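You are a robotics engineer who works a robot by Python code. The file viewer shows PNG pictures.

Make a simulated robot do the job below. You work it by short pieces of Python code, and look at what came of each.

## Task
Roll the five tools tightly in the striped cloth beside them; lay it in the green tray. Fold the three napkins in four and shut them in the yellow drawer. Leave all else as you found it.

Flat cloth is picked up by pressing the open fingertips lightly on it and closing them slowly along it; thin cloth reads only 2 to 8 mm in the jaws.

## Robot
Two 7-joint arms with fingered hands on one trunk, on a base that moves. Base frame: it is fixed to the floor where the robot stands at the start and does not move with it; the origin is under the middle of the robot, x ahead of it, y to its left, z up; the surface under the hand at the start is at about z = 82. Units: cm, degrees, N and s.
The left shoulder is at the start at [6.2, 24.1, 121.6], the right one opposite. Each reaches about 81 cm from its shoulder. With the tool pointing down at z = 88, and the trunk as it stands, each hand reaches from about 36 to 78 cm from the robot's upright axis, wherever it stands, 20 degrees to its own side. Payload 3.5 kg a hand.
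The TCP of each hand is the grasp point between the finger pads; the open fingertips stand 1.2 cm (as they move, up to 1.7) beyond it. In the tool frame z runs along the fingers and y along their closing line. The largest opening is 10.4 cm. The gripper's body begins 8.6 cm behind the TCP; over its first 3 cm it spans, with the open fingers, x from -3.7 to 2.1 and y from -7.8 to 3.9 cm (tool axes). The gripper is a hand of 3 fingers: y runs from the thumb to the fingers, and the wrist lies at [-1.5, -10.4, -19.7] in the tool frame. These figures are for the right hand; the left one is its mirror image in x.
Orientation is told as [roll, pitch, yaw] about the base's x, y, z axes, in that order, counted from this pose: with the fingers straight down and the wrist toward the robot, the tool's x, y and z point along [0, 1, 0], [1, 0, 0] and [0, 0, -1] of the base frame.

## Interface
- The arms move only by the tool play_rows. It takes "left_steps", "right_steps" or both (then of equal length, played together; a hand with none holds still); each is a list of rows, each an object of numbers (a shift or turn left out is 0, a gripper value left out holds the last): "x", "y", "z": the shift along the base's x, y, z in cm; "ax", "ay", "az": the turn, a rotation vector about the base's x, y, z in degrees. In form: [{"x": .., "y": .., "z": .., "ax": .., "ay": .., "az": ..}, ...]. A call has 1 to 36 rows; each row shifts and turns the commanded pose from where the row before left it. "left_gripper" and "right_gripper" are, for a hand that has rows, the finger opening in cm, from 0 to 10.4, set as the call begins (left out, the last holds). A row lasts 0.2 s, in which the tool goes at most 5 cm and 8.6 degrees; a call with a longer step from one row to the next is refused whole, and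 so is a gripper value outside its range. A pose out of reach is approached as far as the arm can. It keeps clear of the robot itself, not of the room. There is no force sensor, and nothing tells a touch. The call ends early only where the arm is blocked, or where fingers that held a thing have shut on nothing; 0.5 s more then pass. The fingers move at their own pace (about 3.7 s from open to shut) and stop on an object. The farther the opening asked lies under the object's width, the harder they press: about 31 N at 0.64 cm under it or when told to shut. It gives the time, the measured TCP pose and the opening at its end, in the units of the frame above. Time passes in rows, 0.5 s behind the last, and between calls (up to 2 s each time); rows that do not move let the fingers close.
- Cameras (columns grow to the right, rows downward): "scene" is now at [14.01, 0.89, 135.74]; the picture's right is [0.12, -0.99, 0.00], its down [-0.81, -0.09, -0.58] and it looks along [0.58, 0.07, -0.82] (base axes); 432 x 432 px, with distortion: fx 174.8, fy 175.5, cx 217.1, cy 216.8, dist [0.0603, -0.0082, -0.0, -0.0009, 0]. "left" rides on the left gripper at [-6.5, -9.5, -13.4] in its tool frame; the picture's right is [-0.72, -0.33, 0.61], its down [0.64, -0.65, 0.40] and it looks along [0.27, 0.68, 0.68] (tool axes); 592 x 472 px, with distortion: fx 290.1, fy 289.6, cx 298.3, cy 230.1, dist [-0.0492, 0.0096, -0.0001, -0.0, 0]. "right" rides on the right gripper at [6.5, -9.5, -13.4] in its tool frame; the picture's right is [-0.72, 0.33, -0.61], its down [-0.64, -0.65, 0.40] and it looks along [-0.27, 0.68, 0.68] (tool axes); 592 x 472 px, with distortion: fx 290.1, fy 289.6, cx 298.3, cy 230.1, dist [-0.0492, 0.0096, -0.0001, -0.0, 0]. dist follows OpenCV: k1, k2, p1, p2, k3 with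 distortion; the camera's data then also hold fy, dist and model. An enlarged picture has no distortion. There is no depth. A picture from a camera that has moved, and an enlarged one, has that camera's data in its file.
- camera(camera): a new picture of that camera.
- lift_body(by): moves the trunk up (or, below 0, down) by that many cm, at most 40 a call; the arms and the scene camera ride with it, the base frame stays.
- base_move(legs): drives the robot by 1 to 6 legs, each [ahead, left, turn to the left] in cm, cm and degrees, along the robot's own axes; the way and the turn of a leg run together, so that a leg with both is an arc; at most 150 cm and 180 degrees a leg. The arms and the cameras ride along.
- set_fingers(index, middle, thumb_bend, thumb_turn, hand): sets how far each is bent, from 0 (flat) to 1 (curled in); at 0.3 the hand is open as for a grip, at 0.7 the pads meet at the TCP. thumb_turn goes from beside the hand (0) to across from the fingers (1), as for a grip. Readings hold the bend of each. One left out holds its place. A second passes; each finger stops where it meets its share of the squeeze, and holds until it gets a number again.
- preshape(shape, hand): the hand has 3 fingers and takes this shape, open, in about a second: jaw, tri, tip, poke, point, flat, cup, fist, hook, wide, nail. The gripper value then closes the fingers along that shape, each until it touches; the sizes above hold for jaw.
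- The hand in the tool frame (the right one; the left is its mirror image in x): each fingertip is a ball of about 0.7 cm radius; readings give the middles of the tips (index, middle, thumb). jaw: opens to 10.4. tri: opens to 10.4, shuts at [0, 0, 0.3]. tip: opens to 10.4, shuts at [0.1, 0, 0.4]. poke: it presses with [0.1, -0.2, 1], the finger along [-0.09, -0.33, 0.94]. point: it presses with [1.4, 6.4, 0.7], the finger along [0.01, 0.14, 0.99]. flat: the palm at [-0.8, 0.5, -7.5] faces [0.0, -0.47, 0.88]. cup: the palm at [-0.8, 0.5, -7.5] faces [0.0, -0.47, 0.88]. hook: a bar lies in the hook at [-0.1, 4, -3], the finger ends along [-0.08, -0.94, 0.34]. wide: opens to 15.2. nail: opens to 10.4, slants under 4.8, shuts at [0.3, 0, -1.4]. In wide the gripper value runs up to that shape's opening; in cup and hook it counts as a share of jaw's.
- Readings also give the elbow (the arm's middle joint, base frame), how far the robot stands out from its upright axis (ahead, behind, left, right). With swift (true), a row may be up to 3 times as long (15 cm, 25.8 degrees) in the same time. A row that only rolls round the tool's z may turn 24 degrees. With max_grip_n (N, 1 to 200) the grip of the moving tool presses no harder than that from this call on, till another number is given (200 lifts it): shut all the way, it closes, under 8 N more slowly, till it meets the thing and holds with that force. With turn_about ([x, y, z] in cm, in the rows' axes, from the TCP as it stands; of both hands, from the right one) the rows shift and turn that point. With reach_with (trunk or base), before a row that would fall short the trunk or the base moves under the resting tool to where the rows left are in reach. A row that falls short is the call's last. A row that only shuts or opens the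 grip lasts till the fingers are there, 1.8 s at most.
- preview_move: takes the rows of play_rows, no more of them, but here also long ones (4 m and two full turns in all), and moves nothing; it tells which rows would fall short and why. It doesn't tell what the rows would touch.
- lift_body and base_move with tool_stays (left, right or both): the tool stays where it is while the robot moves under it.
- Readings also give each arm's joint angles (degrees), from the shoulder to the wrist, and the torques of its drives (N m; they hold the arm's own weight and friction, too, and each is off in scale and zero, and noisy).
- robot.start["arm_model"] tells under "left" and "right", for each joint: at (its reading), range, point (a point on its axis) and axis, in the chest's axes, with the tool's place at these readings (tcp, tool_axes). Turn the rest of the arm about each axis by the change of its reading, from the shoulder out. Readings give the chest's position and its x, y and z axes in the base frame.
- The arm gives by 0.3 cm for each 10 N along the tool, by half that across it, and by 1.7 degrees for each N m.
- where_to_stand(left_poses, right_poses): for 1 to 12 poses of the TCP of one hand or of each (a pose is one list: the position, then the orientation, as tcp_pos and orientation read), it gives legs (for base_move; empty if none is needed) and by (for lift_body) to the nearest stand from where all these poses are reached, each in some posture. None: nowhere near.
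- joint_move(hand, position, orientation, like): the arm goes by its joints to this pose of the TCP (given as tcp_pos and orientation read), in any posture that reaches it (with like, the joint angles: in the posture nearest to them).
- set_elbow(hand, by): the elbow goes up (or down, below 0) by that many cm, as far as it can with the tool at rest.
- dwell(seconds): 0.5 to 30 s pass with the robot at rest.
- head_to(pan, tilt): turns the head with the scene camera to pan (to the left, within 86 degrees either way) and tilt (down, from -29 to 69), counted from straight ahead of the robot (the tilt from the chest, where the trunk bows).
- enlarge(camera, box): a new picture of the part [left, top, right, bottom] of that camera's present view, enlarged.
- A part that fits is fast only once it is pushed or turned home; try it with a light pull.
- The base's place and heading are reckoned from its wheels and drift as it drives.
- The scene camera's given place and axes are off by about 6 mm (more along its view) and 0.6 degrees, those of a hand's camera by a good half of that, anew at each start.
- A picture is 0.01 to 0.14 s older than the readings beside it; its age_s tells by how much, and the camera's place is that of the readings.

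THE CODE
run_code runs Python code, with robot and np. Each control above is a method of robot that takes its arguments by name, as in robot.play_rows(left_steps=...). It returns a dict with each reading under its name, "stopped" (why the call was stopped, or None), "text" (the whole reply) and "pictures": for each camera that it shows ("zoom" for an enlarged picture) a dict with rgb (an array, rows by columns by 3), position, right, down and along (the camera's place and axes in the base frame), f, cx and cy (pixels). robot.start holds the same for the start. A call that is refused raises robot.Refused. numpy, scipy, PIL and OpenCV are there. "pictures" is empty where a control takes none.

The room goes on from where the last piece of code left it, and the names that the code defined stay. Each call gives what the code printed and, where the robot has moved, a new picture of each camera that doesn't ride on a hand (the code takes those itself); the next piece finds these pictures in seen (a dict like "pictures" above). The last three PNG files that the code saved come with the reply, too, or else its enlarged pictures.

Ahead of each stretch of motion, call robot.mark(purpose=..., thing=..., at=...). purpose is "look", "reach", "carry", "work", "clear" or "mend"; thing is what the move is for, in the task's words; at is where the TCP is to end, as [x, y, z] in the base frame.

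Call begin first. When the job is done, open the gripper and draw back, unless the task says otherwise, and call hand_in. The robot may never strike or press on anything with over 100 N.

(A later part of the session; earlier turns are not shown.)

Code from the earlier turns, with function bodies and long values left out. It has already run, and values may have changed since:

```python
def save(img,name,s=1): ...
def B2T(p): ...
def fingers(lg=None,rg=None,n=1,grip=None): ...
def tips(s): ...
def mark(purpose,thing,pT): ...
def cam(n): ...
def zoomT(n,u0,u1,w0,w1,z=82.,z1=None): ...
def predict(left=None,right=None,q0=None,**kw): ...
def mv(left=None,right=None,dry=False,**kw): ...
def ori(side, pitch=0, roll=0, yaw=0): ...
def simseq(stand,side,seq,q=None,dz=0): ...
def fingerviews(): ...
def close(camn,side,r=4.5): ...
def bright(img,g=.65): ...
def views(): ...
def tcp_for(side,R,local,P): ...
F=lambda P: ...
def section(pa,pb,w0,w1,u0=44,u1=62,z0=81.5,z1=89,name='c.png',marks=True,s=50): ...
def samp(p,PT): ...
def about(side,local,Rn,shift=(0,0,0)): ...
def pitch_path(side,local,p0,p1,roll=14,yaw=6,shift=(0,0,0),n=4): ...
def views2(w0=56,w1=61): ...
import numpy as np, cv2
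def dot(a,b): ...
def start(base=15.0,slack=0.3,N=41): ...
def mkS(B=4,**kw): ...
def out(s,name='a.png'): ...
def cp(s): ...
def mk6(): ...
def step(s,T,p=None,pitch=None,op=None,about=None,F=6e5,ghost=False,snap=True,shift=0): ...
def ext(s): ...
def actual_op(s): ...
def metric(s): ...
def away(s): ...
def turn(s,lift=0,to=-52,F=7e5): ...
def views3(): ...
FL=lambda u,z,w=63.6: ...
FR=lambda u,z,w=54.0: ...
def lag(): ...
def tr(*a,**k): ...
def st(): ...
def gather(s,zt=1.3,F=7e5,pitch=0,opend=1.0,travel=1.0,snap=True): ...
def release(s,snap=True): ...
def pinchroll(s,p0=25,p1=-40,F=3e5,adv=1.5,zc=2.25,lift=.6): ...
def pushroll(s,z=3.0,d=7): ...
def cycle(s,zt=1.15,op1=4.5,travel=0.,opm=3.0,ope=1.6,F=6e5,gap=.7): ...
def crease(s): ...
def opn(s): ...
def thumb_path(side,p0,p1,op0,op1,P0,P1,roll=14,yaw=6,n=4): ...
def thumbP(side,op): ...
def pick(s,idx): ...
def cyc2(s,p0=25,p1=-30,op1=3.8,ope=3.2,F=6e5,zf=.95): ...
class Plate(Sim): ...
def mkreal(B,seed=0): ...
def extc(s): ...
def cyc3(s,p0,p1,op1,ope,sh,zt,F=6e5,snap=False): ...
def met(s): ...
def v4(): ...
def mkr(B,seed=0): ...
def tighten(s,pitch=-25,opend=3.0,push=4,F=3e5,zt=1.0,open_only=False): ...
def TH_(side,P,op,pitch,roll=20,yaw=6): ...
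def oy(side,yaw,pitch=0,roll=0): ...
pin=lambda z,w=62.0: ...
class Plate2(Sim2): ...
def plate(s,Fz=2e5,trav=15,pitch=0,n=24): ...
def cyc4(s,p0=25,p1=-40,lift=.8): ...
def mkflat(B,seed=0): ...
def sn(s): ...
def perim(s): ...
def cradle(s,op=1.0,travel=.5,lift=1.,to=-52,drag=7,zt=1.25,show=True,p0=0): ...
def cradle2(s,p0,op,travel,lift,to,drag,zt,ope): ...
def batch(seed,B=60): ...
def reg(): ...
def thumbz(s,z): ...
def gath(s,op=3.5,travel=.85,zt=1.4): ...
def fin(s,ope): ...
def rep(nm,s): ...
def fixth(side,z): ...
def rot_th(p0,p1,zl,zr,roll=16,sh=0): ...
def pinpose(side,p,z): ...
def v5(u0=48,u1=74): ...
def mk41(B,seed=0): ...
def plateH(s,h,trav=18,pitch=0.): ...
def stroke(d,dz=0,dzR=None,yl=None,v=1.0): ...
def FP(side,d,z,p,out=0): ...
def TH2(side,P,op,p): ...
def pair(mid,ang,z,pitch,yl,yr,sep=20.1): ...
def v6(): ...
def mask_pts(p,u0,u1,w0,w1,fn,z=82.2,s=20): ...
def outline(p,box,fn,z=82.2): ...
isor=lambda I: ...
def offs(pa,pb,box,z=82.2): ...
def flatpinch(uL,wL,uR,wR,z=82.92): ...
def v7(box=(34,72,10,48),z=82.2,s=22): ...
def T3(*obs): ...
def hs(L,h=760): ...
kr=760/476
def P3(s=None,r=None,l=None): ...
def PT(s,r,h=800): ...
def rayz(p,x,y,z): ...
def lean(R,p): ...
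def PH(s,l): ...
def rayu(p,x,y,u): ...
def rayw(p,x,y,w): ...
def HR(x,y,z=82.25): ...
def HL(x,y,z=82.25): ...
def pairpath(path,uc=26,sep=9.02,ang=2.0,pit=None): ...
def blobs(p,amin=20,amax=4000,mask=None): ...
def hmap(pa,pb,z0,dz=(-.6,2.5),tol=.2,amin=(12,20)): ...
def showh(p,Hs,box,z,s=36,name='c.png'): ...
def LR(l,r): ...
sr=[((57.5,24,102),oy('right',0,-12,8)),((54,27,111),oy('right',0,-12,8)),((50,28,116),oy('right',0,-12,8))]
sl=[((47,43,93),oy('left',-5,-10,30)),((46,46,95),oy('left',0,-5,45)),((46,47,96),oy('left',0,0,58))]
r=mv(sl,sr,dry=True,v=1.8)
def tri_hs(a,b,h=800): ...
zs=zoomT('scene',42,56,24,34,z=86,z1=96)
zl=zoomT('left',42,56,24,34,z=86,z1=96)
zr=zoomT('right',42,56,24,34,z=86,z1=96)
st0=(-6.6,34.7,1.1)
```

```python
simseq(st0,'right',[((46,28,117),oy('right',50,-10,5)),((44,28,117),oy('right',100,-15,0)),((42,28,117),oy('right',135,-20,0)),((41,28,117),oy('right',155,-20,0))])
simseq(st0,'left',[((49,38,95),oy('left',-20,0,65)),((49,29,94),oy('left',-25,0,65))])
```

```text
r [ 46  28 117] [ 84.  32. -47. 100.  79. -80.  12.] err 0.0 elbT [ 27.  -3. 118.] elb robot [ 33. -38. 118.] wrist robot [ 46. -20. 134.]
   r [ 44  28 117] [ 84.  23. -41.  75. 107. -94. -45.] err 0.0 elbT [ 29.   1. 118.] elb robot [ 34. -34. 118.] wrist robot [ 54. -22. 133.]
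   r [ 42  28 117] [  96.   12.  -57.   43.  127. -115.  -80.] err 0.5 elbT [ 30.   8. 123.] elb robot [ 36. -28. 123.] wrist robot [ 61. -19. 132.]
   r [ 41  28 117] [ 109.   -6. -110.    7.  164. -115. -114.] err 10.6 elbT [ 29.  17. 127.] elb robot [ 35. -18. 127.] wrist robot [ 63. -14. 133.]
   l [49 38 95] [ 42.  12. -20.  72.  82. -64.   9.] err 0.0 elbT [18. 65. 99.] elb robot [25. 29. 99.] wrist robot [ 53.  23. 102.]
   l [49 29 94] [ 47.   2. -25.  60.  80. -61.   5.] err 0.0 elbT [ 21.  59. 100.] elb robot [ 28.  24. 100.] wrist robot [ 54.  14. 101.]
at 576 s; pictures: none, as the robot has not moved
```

```python
for p in(0,15,30):
    print(p)
    simseq(st0,'right',[((46,28,114),oy('right',50,p/2-5,5)),((43,28,113),oy('right',100,p,0)),((41,28,113),oy('right',135,p,0)),((40,28,113),oy('right',160,p,0))])
for rl in(20,35):
    print('roll',rl)
    simseq(st0,'right',[((46,28,114),oy('right',50,-5,5)),((43,28,113),oy('right',100,0,rl)),((41,28,113),oy('right',135,0,rl)),((40,28,113),oy('right',160,0,rl))])
```

```text
0
   r [ 46  28 114] [ 84.  31. -50.  98.  78. -82.  12.] err 0.0 elbT [ 27.  -2. 117.] elb robot [ 33. -38. 117.] wrist robot [ 47. -19. 133.]
   r [ 43  28 113] [ 86.  23. -49.  80.  99. -97. -41.] err 0.0 elbT [ 29.   2. 118.] elb robot [ 35. -34. 118.] wrist robot [ 53. -18. 133.]
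   r [ 41  28 113] [  90.   14.  -51.   66.  107. -114.  -71.] err 0.0 elbT [ 30.   6. 120.] elb robot [ 36. -29. 120.] wrist robot [ 56. -14. 133.]
   r [ 40  28 113] [ 104.   12.  -78.   57.  127. -115.  -99.] err 0.1 elbT [ 30.   8. 126.] elb robot [ 36. -27. 126.] wrist robot [ 57. -10. 133.]
15
   r [ 46  28 114] [ 87.  26. -51.  91.  79. -89.  11.] err 0.0 elbT [ 28.  -0. 119.] elb robot [ 34. -35. 119.] wrist robot [ 49. -17. 134.]
   r [ 43  28 113] [  92.   17.  -55.   78.   92. -104.  -37.] err 0.0 elbT [ 30.   5. 121.] elb robot [ 36. -31. 121.] wrist robot [ 52. -12. 135.]
   r [ 41  28 113] [  93.   13.  -55.   75.   99. -114.  -67.] err 0.0 elbT [ 30.   7. 121.] elb robot [ 36. -29. 121.] wrist robot [ 52. -10. 135.]
   r [ 40  28 113] [  99.   14.  -67.   73.  109. -115.  -90.] err 0.0 elbT [ 30.   7. 124.] elb robot [ 36. -29. 124.] wrist robot [ 52.  -8. 135.]
30
   r [ 46  28 114] [ 91.  22. -53.  84.  79. -96.  10.] err 0.0 elbT [ 29.   2. 120.] elb robot [ 35. -33. 120.] wrist robot [ 50. -15. 135.]
   r [ 43  28 113] [  97.   11.  -62.   74.   86. -111.  -36.] err 0.0 elbT [ 30.   8. 123.] elb robot [ 36. -27. 123.] wrist robot [ 51.  -7. 135.]
   r [ 41  28 113] [  96.   12.  -61.   82.   92. -115.  -62.] err 0.0 elbT [ 30.   8. 122.] elb robot [ 36. -28. 122.] wrist robot [ 48.  -6. 135.]
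   r [ 40  28 113] [  98.   14.  -65.   87.   97. -115.  -83.] err 0.0 elbT [ 30.   6. 123.] elb robot [ 36. -29. 123.] wrist robot [ 46.  -6. 135.]
roll 20
   r [ 46  28 114] [ 84.  31. -50.  98.  78. -82.  12.] err 0.0 elbT [ 27.  -2. 117.] elb robot [ 33. -38. 117.] wrist robot [ 47. -19. 133.]
   r [ 43  28 113] [  91.   13.  -51.   54.  105. -110.  -42.] err 0.0 elbT [ 30.   7. 120.] elb robot [ 36. -28. 120.] wrist robot [ 59. -17. 131.]
   r [ 41  28 113] [ 109.    2.  -99.   35.  142. -115.  -84.] err 1.0 elbT [ 30.  13. 128.] elb robot [ 36. -22. 128.] wrist robot [ 61.  -9. 131.]
   r [ 40  28 113] [ 118.  -11. -137.   29.  164. -115. -116.] err 4.7 elbT [ 28.  19. 130.] elb robot [ 34. -16. 130.] wrist robot [ 59.  -4. 131.]
roll 35
   r [ 46  28 114] [ 84.  31. -50.  98.  78. -82.  12.] err 0.0 elbT [ 27.  -2. 117.] elb robot [ 33. -38. 117.] wrist robot [ 47. -19. 133.]
   r [ 43  28 113] [ 100.   -1.  -63.   16.  113. -115.  -54.] err 2.5 elbT [ 30.  14. 125.] elb robot [ 36. -21. 125.] wrist robot [ 64. -16. 128.]
   r [ 41  28 113] [ 106.  -14. -115.    6.  151. -115.  -87.] err 9.8 elbT [ 28.  21. 125.] elb robot [ 35. -14. 125.] wrist robot [ 61.  -8. 130.]
   r [ 40  28 113] [ 115.  -18. -143.   21.  164. -114. -112.] err 12.8 elbT [ 27.  22. 128.] elb robot [ 34. -13. 128.] wrist robot [ 59.  -1. 131.]
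at 576 s; pictures: none, as the robot has not moved
```

```python
sr=[((47,28,115),oy('right',50,-8,5)),((44,28,114),oy('right',100,-3,0)),((42,28,113.5),oy('right',135,0,0))]
sl=[((48,46,95),oy('left',-8,0,60)),((50,44,94),oy('left',-16,0,62)),((52,41,93),oy('left',-25,0,65))]
r=mv(sl,sr,dry=True,v=1.5,rv=7)
if 'every row' in r['text']:
    mark('reach','orange napkin',(49,27,92))
    mv(sl,sr,v=1.5,rv=7,acc=.45,hold=8)
    zs=zoomT('scene',36,54,18,38,z=84,z1=106);zl=zoomT('left',38,54,20,34,z=86,z1=100);zr=zoomT('right',38,54,20,34,z=86,z1=100)
    save(hs([zs,zr],760),'a.png',1);save(hs([zl],760),'b.png',1)
```

```text
left q [ 53.  10. -18.  46.  89. -72.  -9.] elb end [ 23.  64. 103.] max w 71.1 min z 96.1 err 0.0
right q [  92.   12.  -52.   61.  107. -115.  -74.] elb end [ 30.   7. 121.] max w 7.1 min z 117.4 err 0.0
20 rows: every row is in reach
left fingertips at the last pose, as now bent (base frame): [[66.6, 1.8, 93.4], [67.3, 2.1, 91.9], [64.7, 5.8, 92.9]]
right fingertips at the last pose, as now bent (base frame): [[49.8, -0.7, 113.2], [51.5, -0.7, 113.2], [50.7, -1.7, 113.2]]
t 582.0 stop None | base [-6.6 34.7] 1.1 out [66.0, 24.0, 34.0, 37.0] chest [ -2.4  34.8 121.9]
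  left [51.96 40.99 93.02] [-65.1   0.1 -25.1] w 3.06 [0.59, 0.59, 0.58, 1.0] elb [ 23.  63. 103.] q [ 53.  10. -18.  45.  89. -72. -10.]
  right [ 42.01  28.09 113.56] [  0.    0.  135.2] w 0.0 [0.7, 0.71, 0.7, 1.0] elb [ 30.   6. 123.] q [  97.   15.  -64.   61.  116. -109.  -77.]
at 582 s; pictures: scene, a.png, b.png
```

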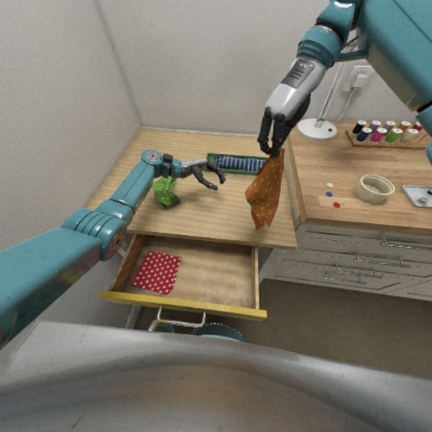

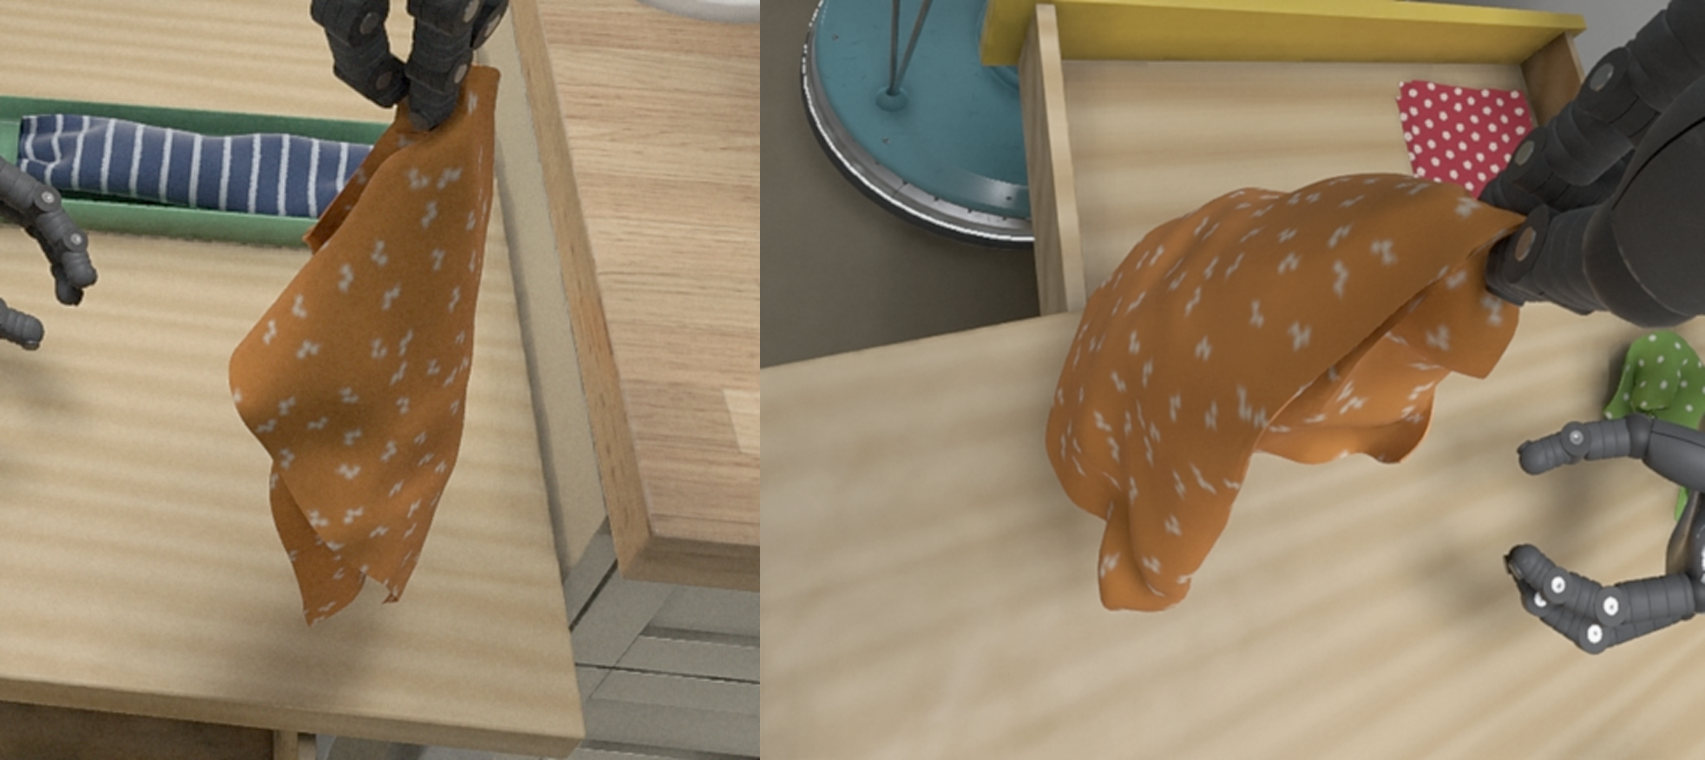

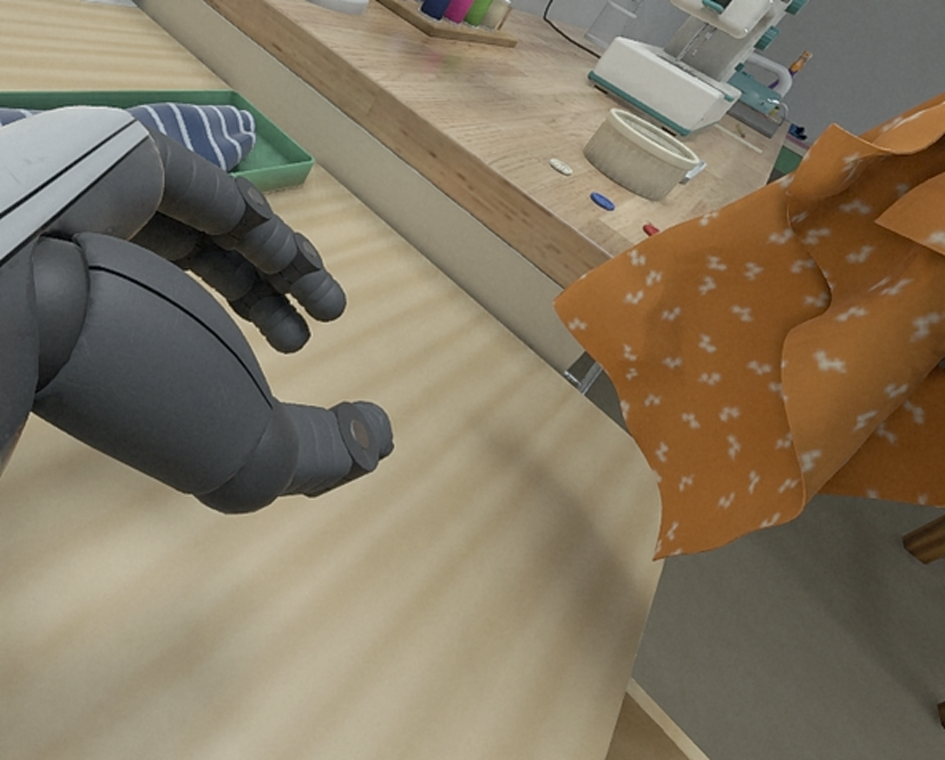

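```python
print('Q',P3(None,(1190,582),(555,303)),P3(None,(1185,595),(555,303)))
print('edge mark',P3(None,(1180,585),(637,259)),P3(None,(1152,565),(636,295)))
for z in(91,92,93): print(z,[rayz(zr,(x-760)/kr,y/kr,z) for x,y in[(1190,582),(1165,610),(1105,605),(1105,520)]])
for w in (24,25,26,27): print(w,rayw(zl,555/kr,303/kr,w),rayw(zl,610/kr,372/kr,w),rayw(zl,637/kr,259/kr,w))
print(B2T(zl['position']).round(1),B2T(zr['position']).round(1))
```

```text
Q (array([49.1, 25.8, 91.8]), array([0.19, 0.19])) (array([49.3, 25.5, 91.8]), array([0.02, 0.02]))
edge mark (array([48.2, 24.5, 95.6]), array([0.19, 0.19])) (array([47.3, 24.1, 94.1]), array([0.33, 0.33]))
91 [array([49., 26., 91.]), array([49.6, 25. , 91. ]), array([48.6, 23.1, 91. ]), array([45.9, 23.3, 91. ])]
92 [array([48.9, 25.7, 92. ]), array([49.4, 24.8, 92. ]), array([48.5, 22.9, 92. ]), array([45.8, 23.2, 92. ])]
93 [array([48.7, 25.5, 93. ]), array([49.3, 24.6, 93. ]), array([48.4, 22.8, 93. ]), array([45.8, 23. , 93. ])]
24 [49.4 24.  91.1] [45.4 24.  90.1] [48.  24.  95.4]
25 [49.3 25.  91.5] [45.4 25.  90.6] [48.  25.  95.7]
26 [49.3 26.  92. ] [45.5 26.  91.1] [47.9 26.  96. ]
27 [49.2 27.  92.4] [45.6 27.  91.6] [47.9 27.  96.3]
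[ 47.3  53.5 104.5] [ 44.1  16.9 127. ]
at 582 s; pictures: none, as the robot has not moved
```

```python
RQ=oy('left',-40,0,62)
sr=[((38,33,113.5),oy('right',135,0,0))];sl=[((48.3,35,94.5),RQ)]
r=mv(sl,sr,dry=True,v=1.0)
if 'every row' in r['text']:
    mv(sl,sr,v=1.0,acc=.3,hold=8,lg=3.4,quiet=True)
    zl=zoomT('left',40,49,26,34,z=88,z1=98);zr=zoomT('right',40,49,26,36,z=88,z1=98)
    save(hs([zl,zr],700),'a.png',1);print(tips('left').round(1))
```

```text
left q [ 58.   4. -23.  41.  88. -79. -13.] elb end [ 24.  60. 105.] max w 63.5 min z 103.0 err 0.0
right q [  96.   13.  -64.   72.  117. -102.  -66.] elb end [ 30.   7. 122.] max w 6.8 min z 122.3 err 0.0
8 rows: every row is in reach
left fingertips at the last pose, as now bent (base frame): [[59.6, -1.1, 94.9], [60.3, -0.9, 93.4], [58.8, 3.3, 94.4]]
right fingertips at the last pose, as now bent (base frame): [[49.4, 5.6, 113.1], [51.1, 5.9, 113.1], [50.5, 4.8, 113.2]]
[[49.7 33.  94.9]
 [50.3 33.6 93.4]
 [46.2 36.3 94.4]]
at 586 s; pictures: scene, a.png
```

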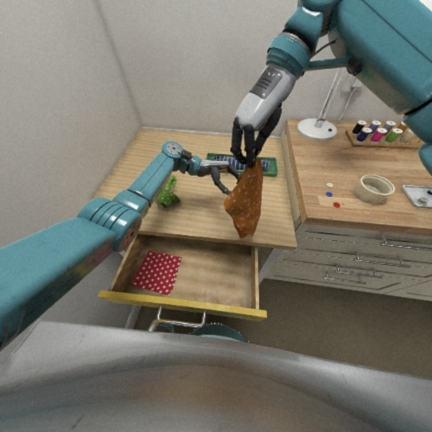

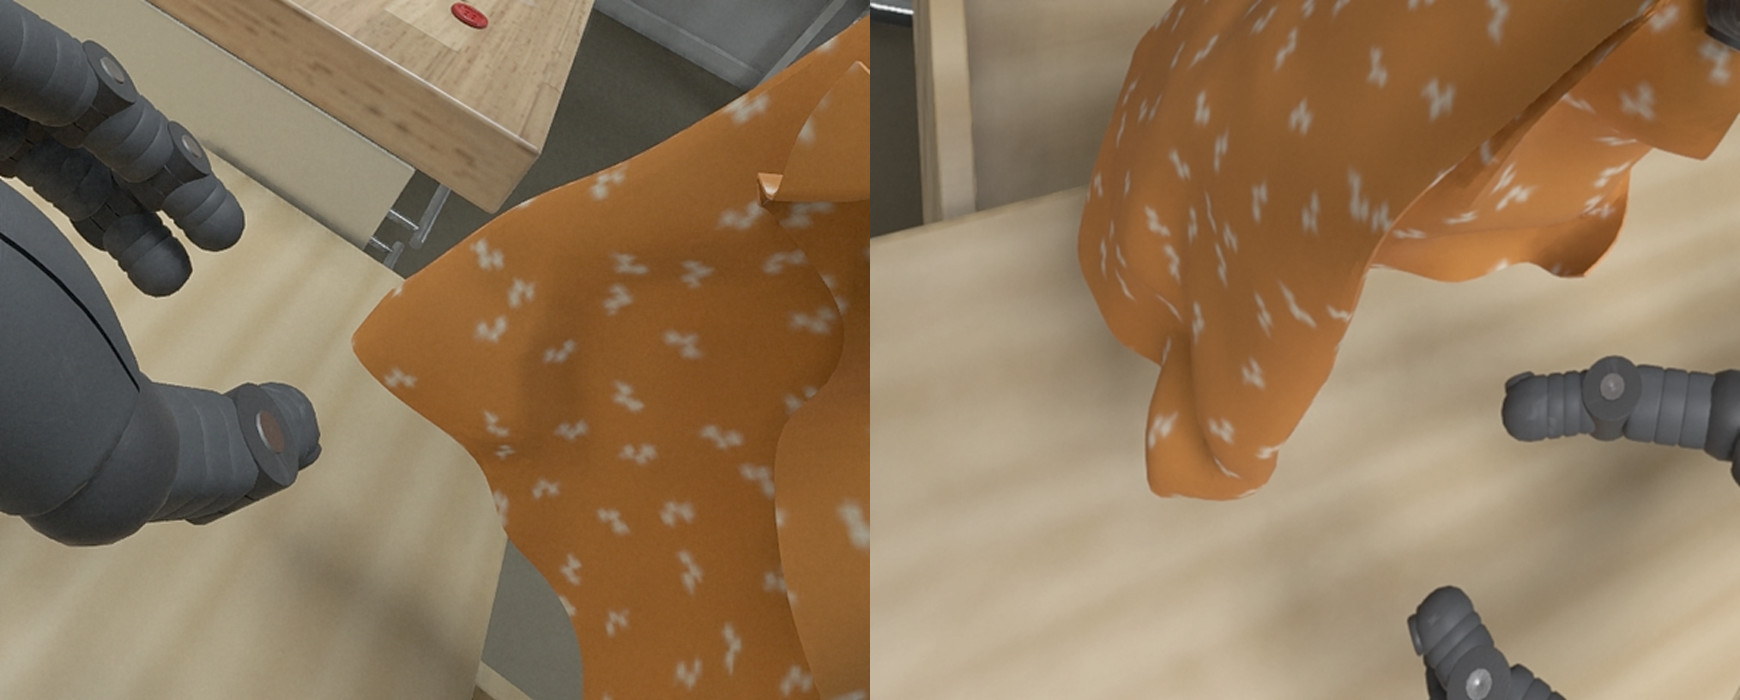

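```python
k7=476/700
Q,res=T3((zl,353*k7,345*k7),(zr,(1268-870)*k7,488*k7));print(Q,res)
print([rayz(zr,(x-870)*k7,y*k7,Q[2]) for x,y in[(1275,465),(1230,500),(1155,492),(1165,365)]])
tgt=Q+[-1.0,-.8,1.15]
if res[0]<.4 and np.linalg.norm(Q-[45.25,30.6,91.8])<1.5:
    mv([(tuple(tgt),RQ)],None,v=1.1,acc=.35,quiet=True)
    za=zoomT('left',40,49,26,34,z=88,z1=98);zb=zoomT('right',40,49,26,36,z=88,z1=98)
    save(hs([za,zb],700),'a.png',1)
```

```text
[45.6 30.4 91.6] [0.02 0.02]
[array([45.1, 30.6, 91.6]), array([45.5, 29.5, 91.6]), array([44.6, 27.9, 91.6]), array([41.9, 28.3, 91.6])]
at 588 s; pictures: scene, a.png
```

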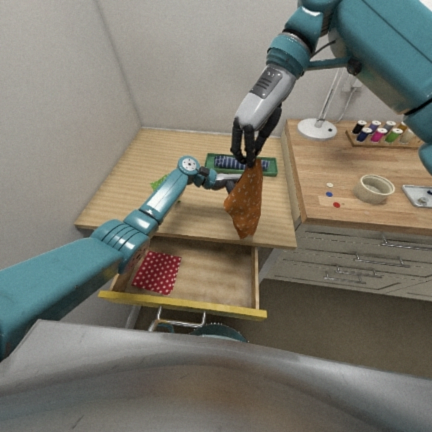

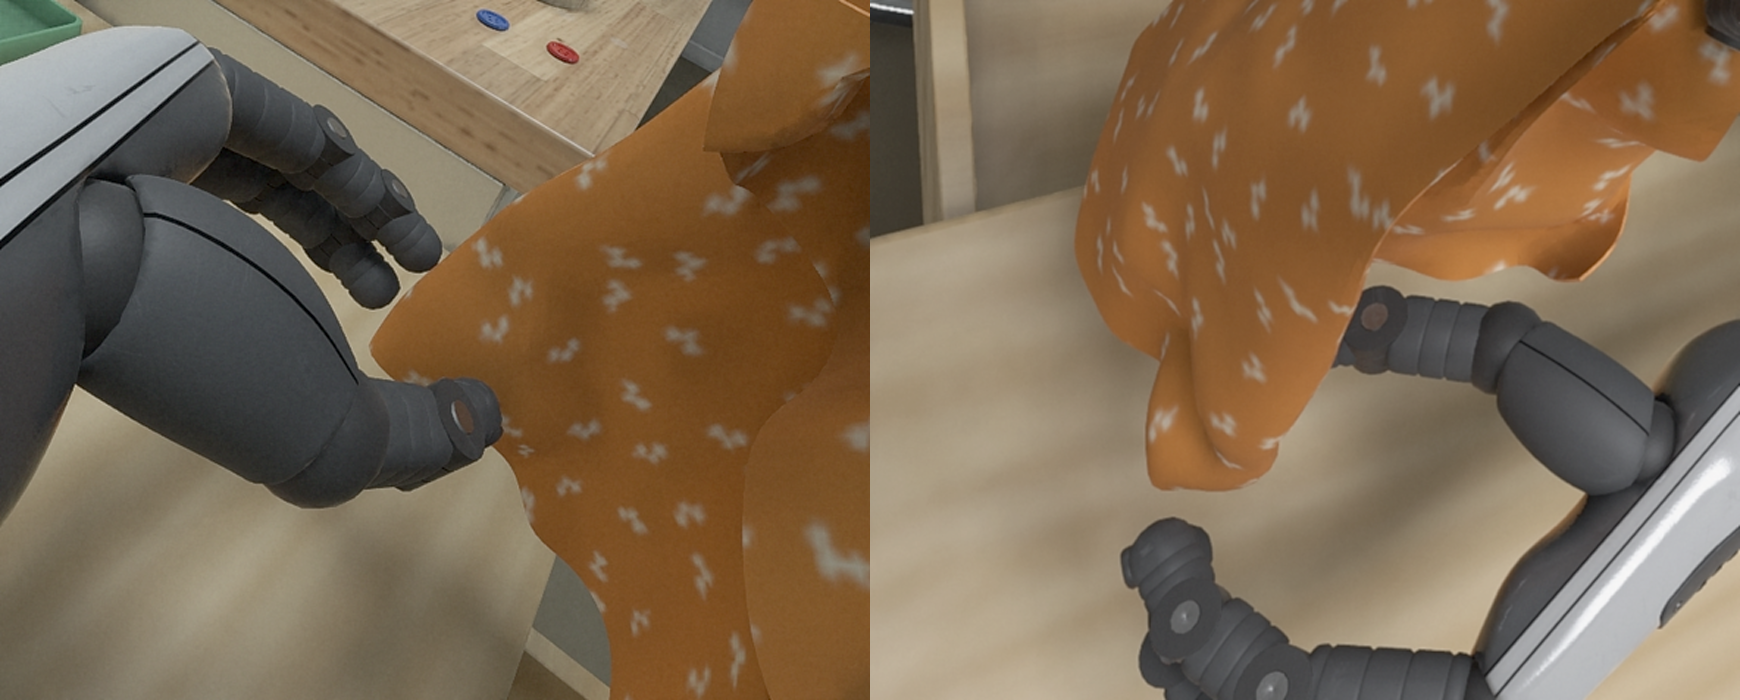

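```python
mark('work','orange napkin',(48,22.6,101))
fingers(lg=0,n=8,grip=10)
sl=[((45.5,36,95),oy('left',-30,0,52)),((46.5,42,98),oy('left',-18,0,34)),((47.3,45,100),oy('left',-8,0,18)),((47.6,45.8,101),oy('left',0,0,6))]
sr=[((40.5,30,112),oy('right',95,0,0)),((44,26,108),oy('right',55,0,3)),((47,23.5,103.5),oy('right',20,0,5)),((48.4,22.6,101),oy('right',-5,0,6))]
for a,b in zip(sl,sr): print(np.linalg.norm(np.subtract(a[0],b[0])).round(1),end=' ')
r=mv(sl,sr,dry=True,v=1.5,rv=7)
if 'every row' in r['text']:
    mv(sl,sr,v=1.5,rv=7,acc=.4,hold=4)
    pl=cam('left');pr=cam('right');zs=zoomT('scene',44,54,19,50,z=84,z1=103)
    save(np.hstack([bright(pl['rgb'],.85),bright(pr['rgb'],.85)]),'a.png',1.3);save(bright(zs['rgb'],.8),'b.png',2)
```

```text
18.7 19.0 21.8 23.2 left q [ 58.  20. -42. 107.  29. -99.  49.] elb end [ 23.  68. 105.] max w 69.8 min z 99.5 err 0.0
right q [ 91.  38. -85. 108.  51. -79.  80.] elb end [ 26.  -5. 119.] max w 6.5 min z 119.2 err 0.0
21 rows: every row is in reach
left fingertips at the last pose, as now bent (base frame): [[65.2, 9.8, 100.7], [66.0, 11.2, 100.4], [64.3, 11.1, 100.6]]
right fingertips at the last pose, as now bent (base frame): [[53.3, -8.6, 100.7], [52.2, -9.9, 100.4], [51.9, -8.7, 100.6]]
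t 597.1 stop None | base [-6.6 34.7] 1.1 out [59.0, 24.0, 41.0, 47.0] chest [ -2.4  34.8 121.9]
  left [ 47.54  45.8  101.01] [-6.1  0.   0. ] w 0.0 [0.7, 0.71, 0.7, 1.0] elb [ 23.  69. 106.] q [ 60.  23. -45. 107.  32. -97.  52.]
  right [ 48.44  22.7  101.03] [ 5.8  0.  -5. ] w 0.0 [0.7, 0.72, 0.7, 1.0] elb [ 26.  -5. 119.] q [ 91.  38. -85. 108.  51. -79.  80.]
at 597 s; pictures: scene, a.png, b.png
```

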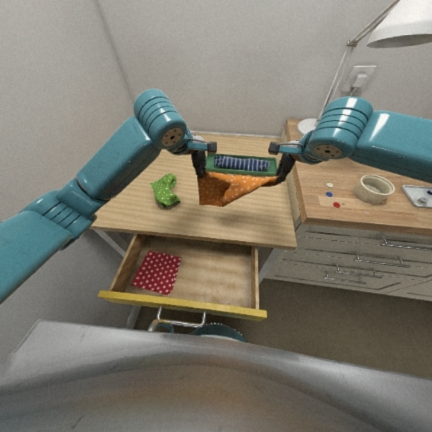

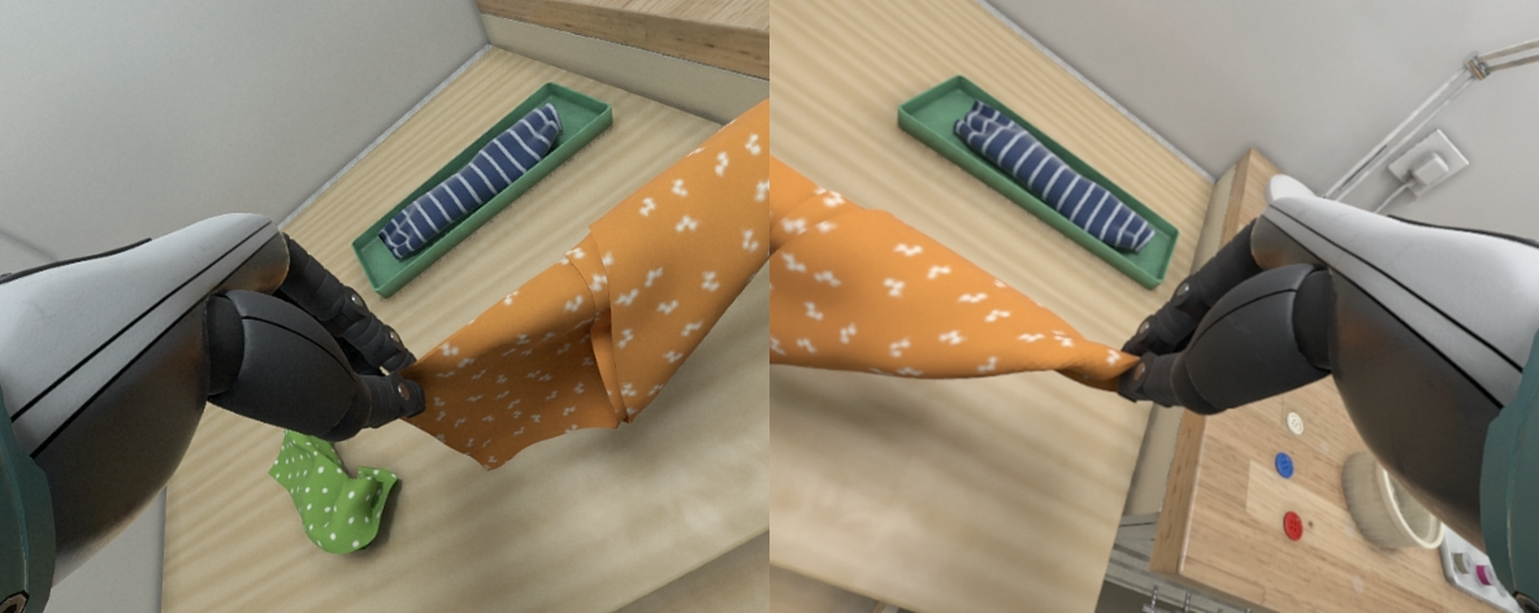

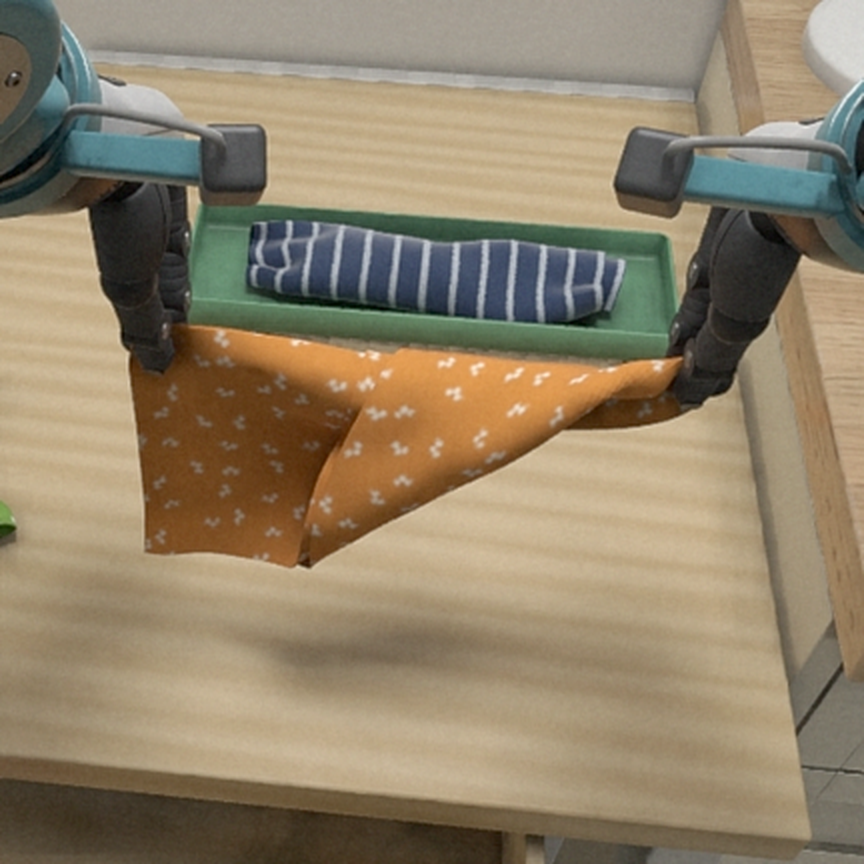

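```python
zr=zoomT('right',44,53,22,40,z=92,z1=103);zl=zoomT('left',44,53,22,42,z=90,z1=103)
save(hs([zl,zr],700),'a.png',1)
```

```text
at 597 s; pictures: a.png
```

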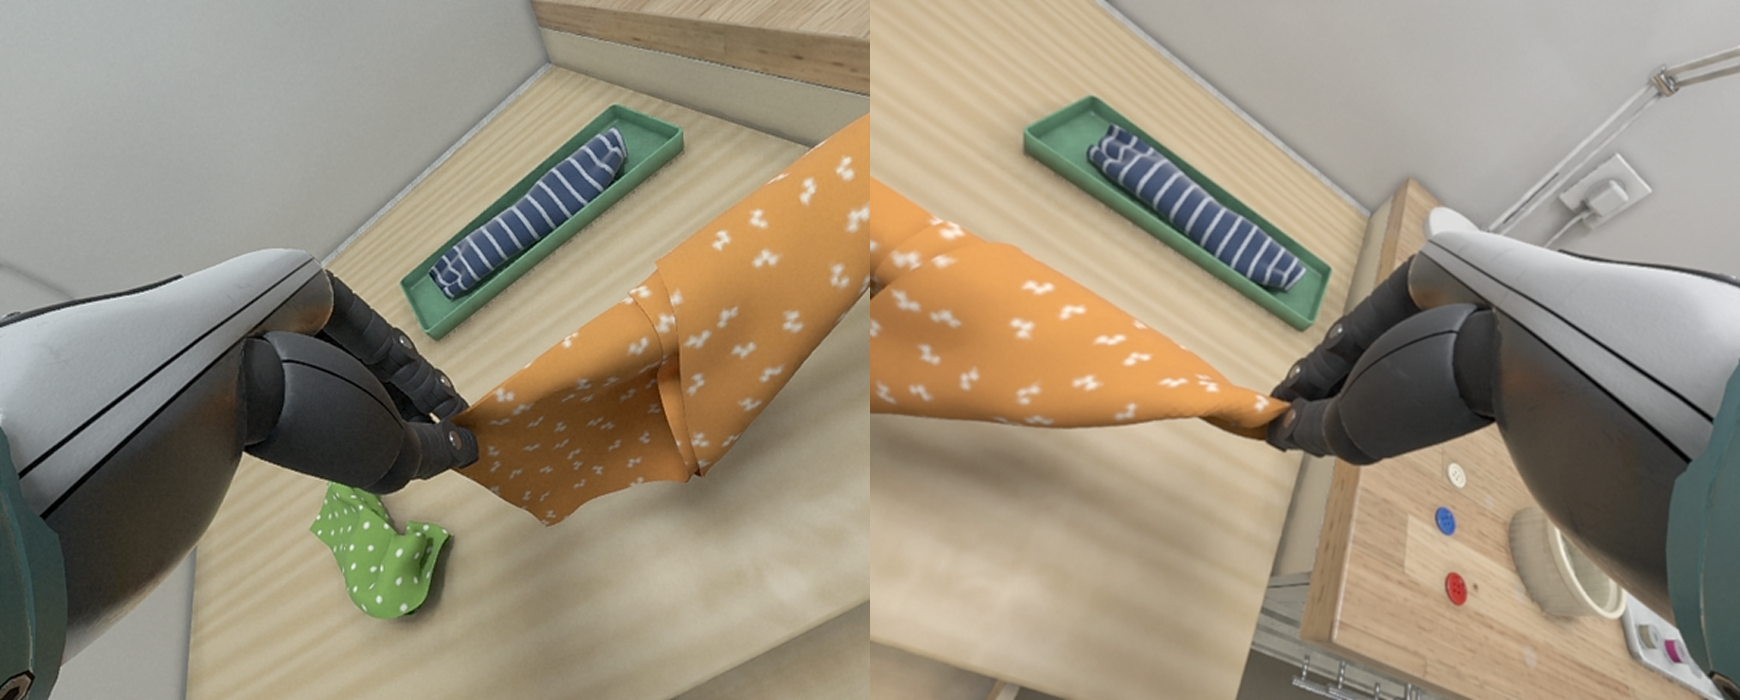

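```python
mark('mend','orange napkin',(54,22.4,101))
sl=[((53,46.0,103),oy('left',0,-45,6))];sr=[((53.9,22.4,100),oy('right',-5,-50,6))]
r=mv(sl,sr,dry=True,v=3,rv=8.4,acc=2)
if 'every row' in r['text']:
    mv(sl,sr,v=3,rv=8.4,acc=2,hold=4)
    pl=cam('left');pr=cam('right');zs=zoomT('scene',48,58,19,50,z=84,z1=103)
    save(np.hstack([bright(pl['rgb'],.85),bright(pr['rgb'],.85)]),'a.png',1.3);save(bright(zs['rgb'],.8),'b.png',2)
```

```text
left q [ 45.  30. -53. 115. -18. -63.  67.] elb end [ 17.  72. 101.] max w 72.2 min z 101.4 err 0.0
right q [ 76.  38. -99. 111. -24. -78. 107.] elb end [ 24.  -5. 112.] max w -5.0 min z 112.2 err 0.0
8 rows: every row is in reach
left fingertips at the last pose, as now bent (base frame): [[69.9, 6.8, 103.1], [70.8, 8.2, 102.7], [69.4, 7.8, 102.0]]
right fingertips at the last pose, as now bent (base frame): [[57.8, -12.1, 100.1], [56.7, -13.3, 99.7], [57.0, -12.1, 99.2]]
t 599.6 stop None | base [-6.6 34.7] 1.1 out [62.0, 24.0, 44.0, 46.0] chest [ -2.4  34.8 121.9]
  left [ 52.89  45.98 103.02] [ -6.1 -44.9   0. ] w 0.0 [0.7, 0.71, 0.7, 1.0] elb [ 17.  72. 102.] q [ 46.  30. -53. 115. -18. -63.  67.]
  right [ 53.9   22.52 100.01] [  6.2 -49.7  -5.3] w 0.0 [0.7, 0.72, 0.7, 1.0] elb [ 24.  -5. 112.] q [ 76.  38. -99. 111. -23. -78. 107.]
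at 600 s; pictures: scene, a.png, b.png
```

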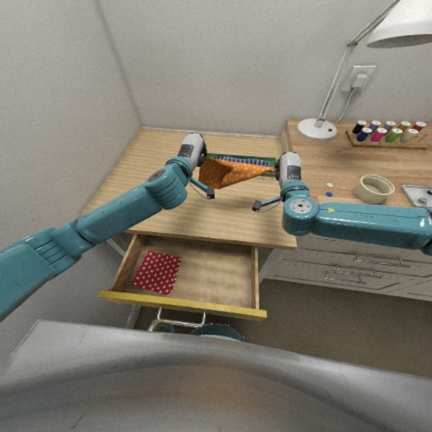

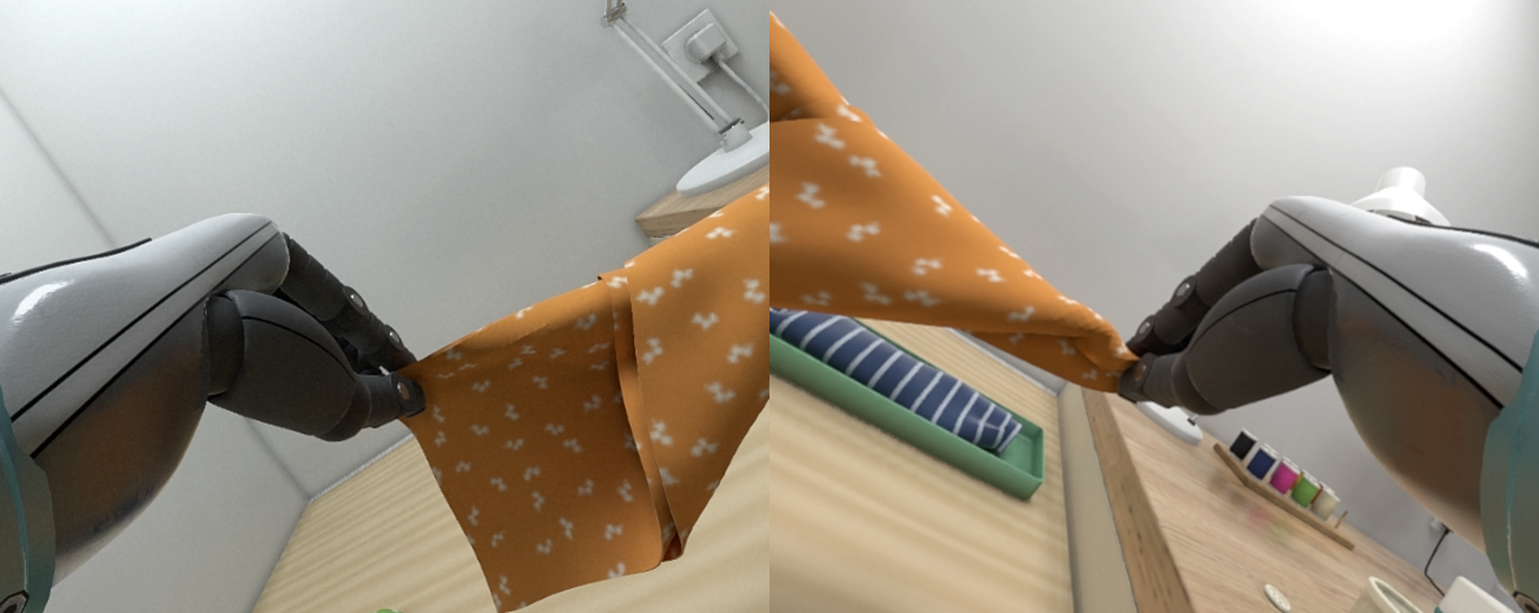

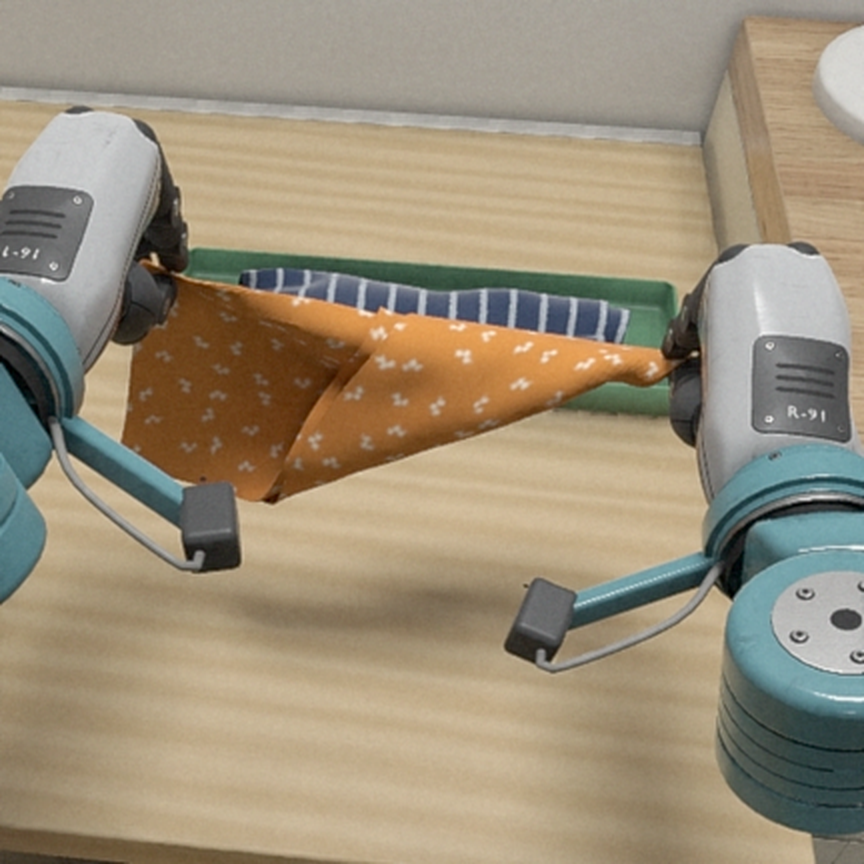

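```python
sl=[((48,43,111),oy('left',0,-30,0)),((42,38,119),oy('left',0,-20,-5))]
sr=[((53,25,98.5),oy('right',0,-35,25)),((52,30,100),oy('right',10,-20,50))]
for a,b in zip(sl,sr): print(np.linalg.norm(np.subtract(a[0],b[0])).round(1),end=' ')
r=mv(sl,sr,dry=True,v=2,rv=7)
if 'every row' in r['text']:
    mv(sl,sr,v=2,rv=7,acc=.6,hold=5)
    pl=cam('left');pr=cam('right');zs=zoomT('scene',38,56,22,46,z=90,z1=120)
    save(np.hstack([bright(pl['rgb'],.85),bright(pr['rgb'],.85)]),'a.png',1.3);save(bright(zs['rgb'],.8),'b.png',2)
```

```text
22.5 22.9 left q [ 100.   14.  -68.  115.   42. -115.   78.] elb end [ 29.  64. 125.] max w 72.2 min z 101.5 err 1.6
right q [ 81.  44. -96.  94.   1.  -4. 126.] elb end [ 23.  -8. 115.] max w -5.0 min z 112.3 err 0.0
12 rows: every row is in reach
left fingertips at the last pose, as now bent (base frame): [[56.3, 6.6, 118.7], [56.9, 8.2, 118.7], [55.5, 7.7, 118.3]]
right fingertips at the last pose, as now bent (base frame): [[60.3, -4.4, 100.3], [60.0, -5.4, 99.1], [59.3, -4.4, 99.5]]
t 603.7 stop None | base [-6.6 34.7] 1.1 out [63.0, 24.0, 35.0, 50.0] chest [ -2.4  34.8 121.8]
  left [ 41.98  38.08 118.98] [  4.7 -20.2   0.2] w 0.0 [0.7, 0.71, 0.7, 1.0] elb [ 29.  64. 124.] q [ 100.   14.  -68.  116.   42. -115.   78.]
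  right [ 52.04  30.09 100.1 ] [ 50.  -20.1  10.1] w 0.0 [0.7, 0.72, 0.7, 1.0] elb [ 23.  -8. 115.] q [ 82.  44. -96.  94.   2.  -4. 126.]
at 604 s; pictures: scene, a.png, b.png
```

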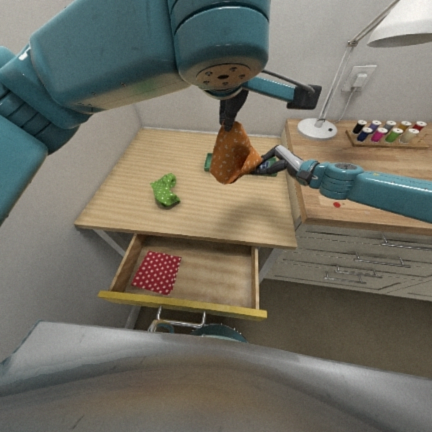

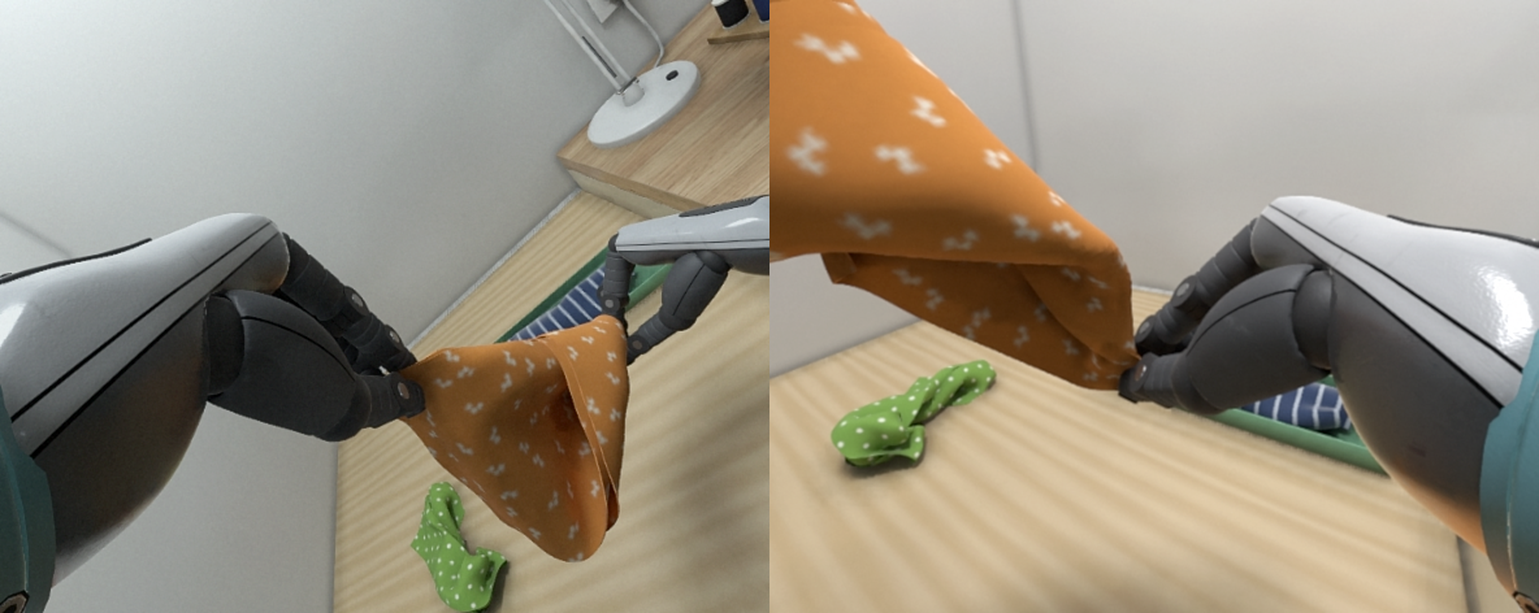

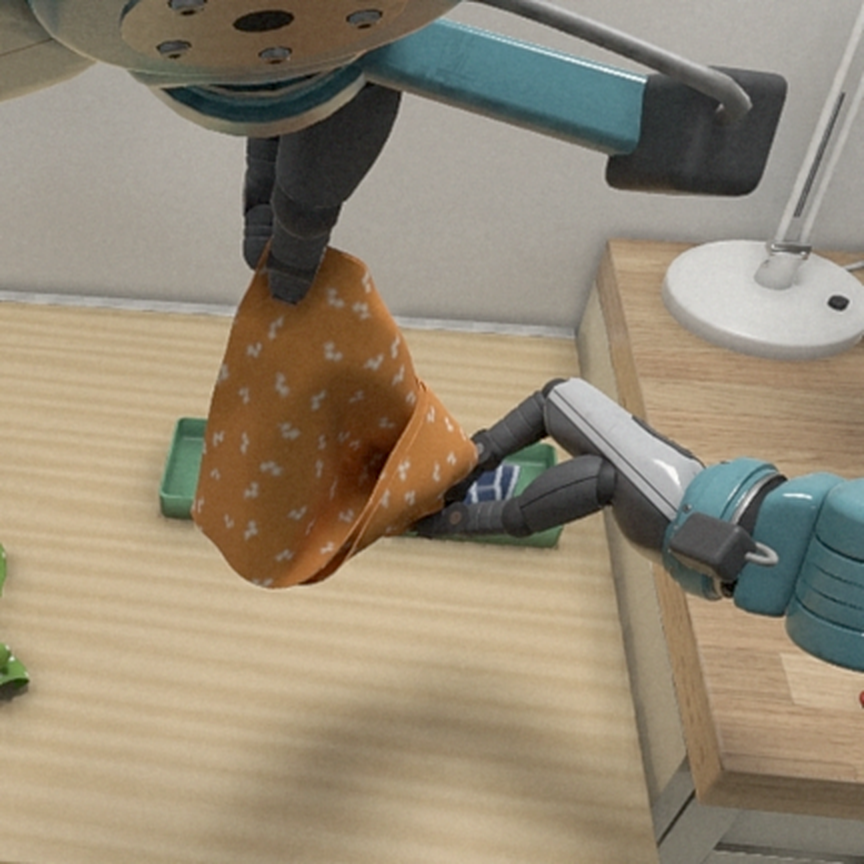

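```python
fingers(rg=3.4,n=5)
sl=[((44,39,118),oy('left',0,-12,-10)),((46,40,117),oy('left',0,-5,-15))]
sr=[((51.5,25.5,101),oy('right',10,-15,52)),((48,22,96),oy('right',5,-3,60))]
r=mv(sl,sr,dry=True,v=1.5)
mv(sl,sr,v=1.5,acc=.5,hold=10)
pl=cam('left');pr=cam('right');zs=zoomT('scene',38,56,30,50,z=85,z1=118)
save(np.hstack([bright(pl['rgb'],.85),bright(pr['rgb'],.85)]),'a.png',1.3);save(bright(zs['rgb'],.8),'b.png',2)
```

```text
left q [ 103.   10.  -70.   94.   50. -113.   63.] elb end [ 29.  62. 126.] max w 63.9 min z 124.6 err 0.0
right q [  83.   56. -105.   96.   10.    8.  133.] elb end [ 19. -12. 116.] max w -7.9 min z 115.1 err 0.0
9 rows: every row is in reach
left fingertips at the last pose, as now bent (base frame): [[60.7, 6.1, 116.5], [61.3, 7.7, 116.9], [59.9, 7.3, 116.5]]
right fingertips at the last pose, as now bent (base frame): [[54.4, -9.9, 96.5], [54.0, -10.7, 95.0], [50.0, -7.8, 95.8]]
t 610.4 stop None | base [-6.6 34.7] 1.1 out [61.0, 24.0, 34.0, 54.0] chest [ -2.4  34.8 121.9]
  left [ 45.98  39.99 117.02] [14.8 -4.9  0. ] w 0.0 [0.7, 0.71, 0.7, 1.0] elb [ 28.  63. 131.] q [ 115.   13.  -85.   94.   64. -102.   70.]
  right [48.01 22.08 96.05] [60.1 -3.1  5.2] w 3.4 [0.57, 0.57, 0.57, 1.0] elb [ 19. -12. 116.] q [  83.   56. -104.   96.   10.    9.  133.]
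at 611 s; pictures: scene, a.png, b.png
```

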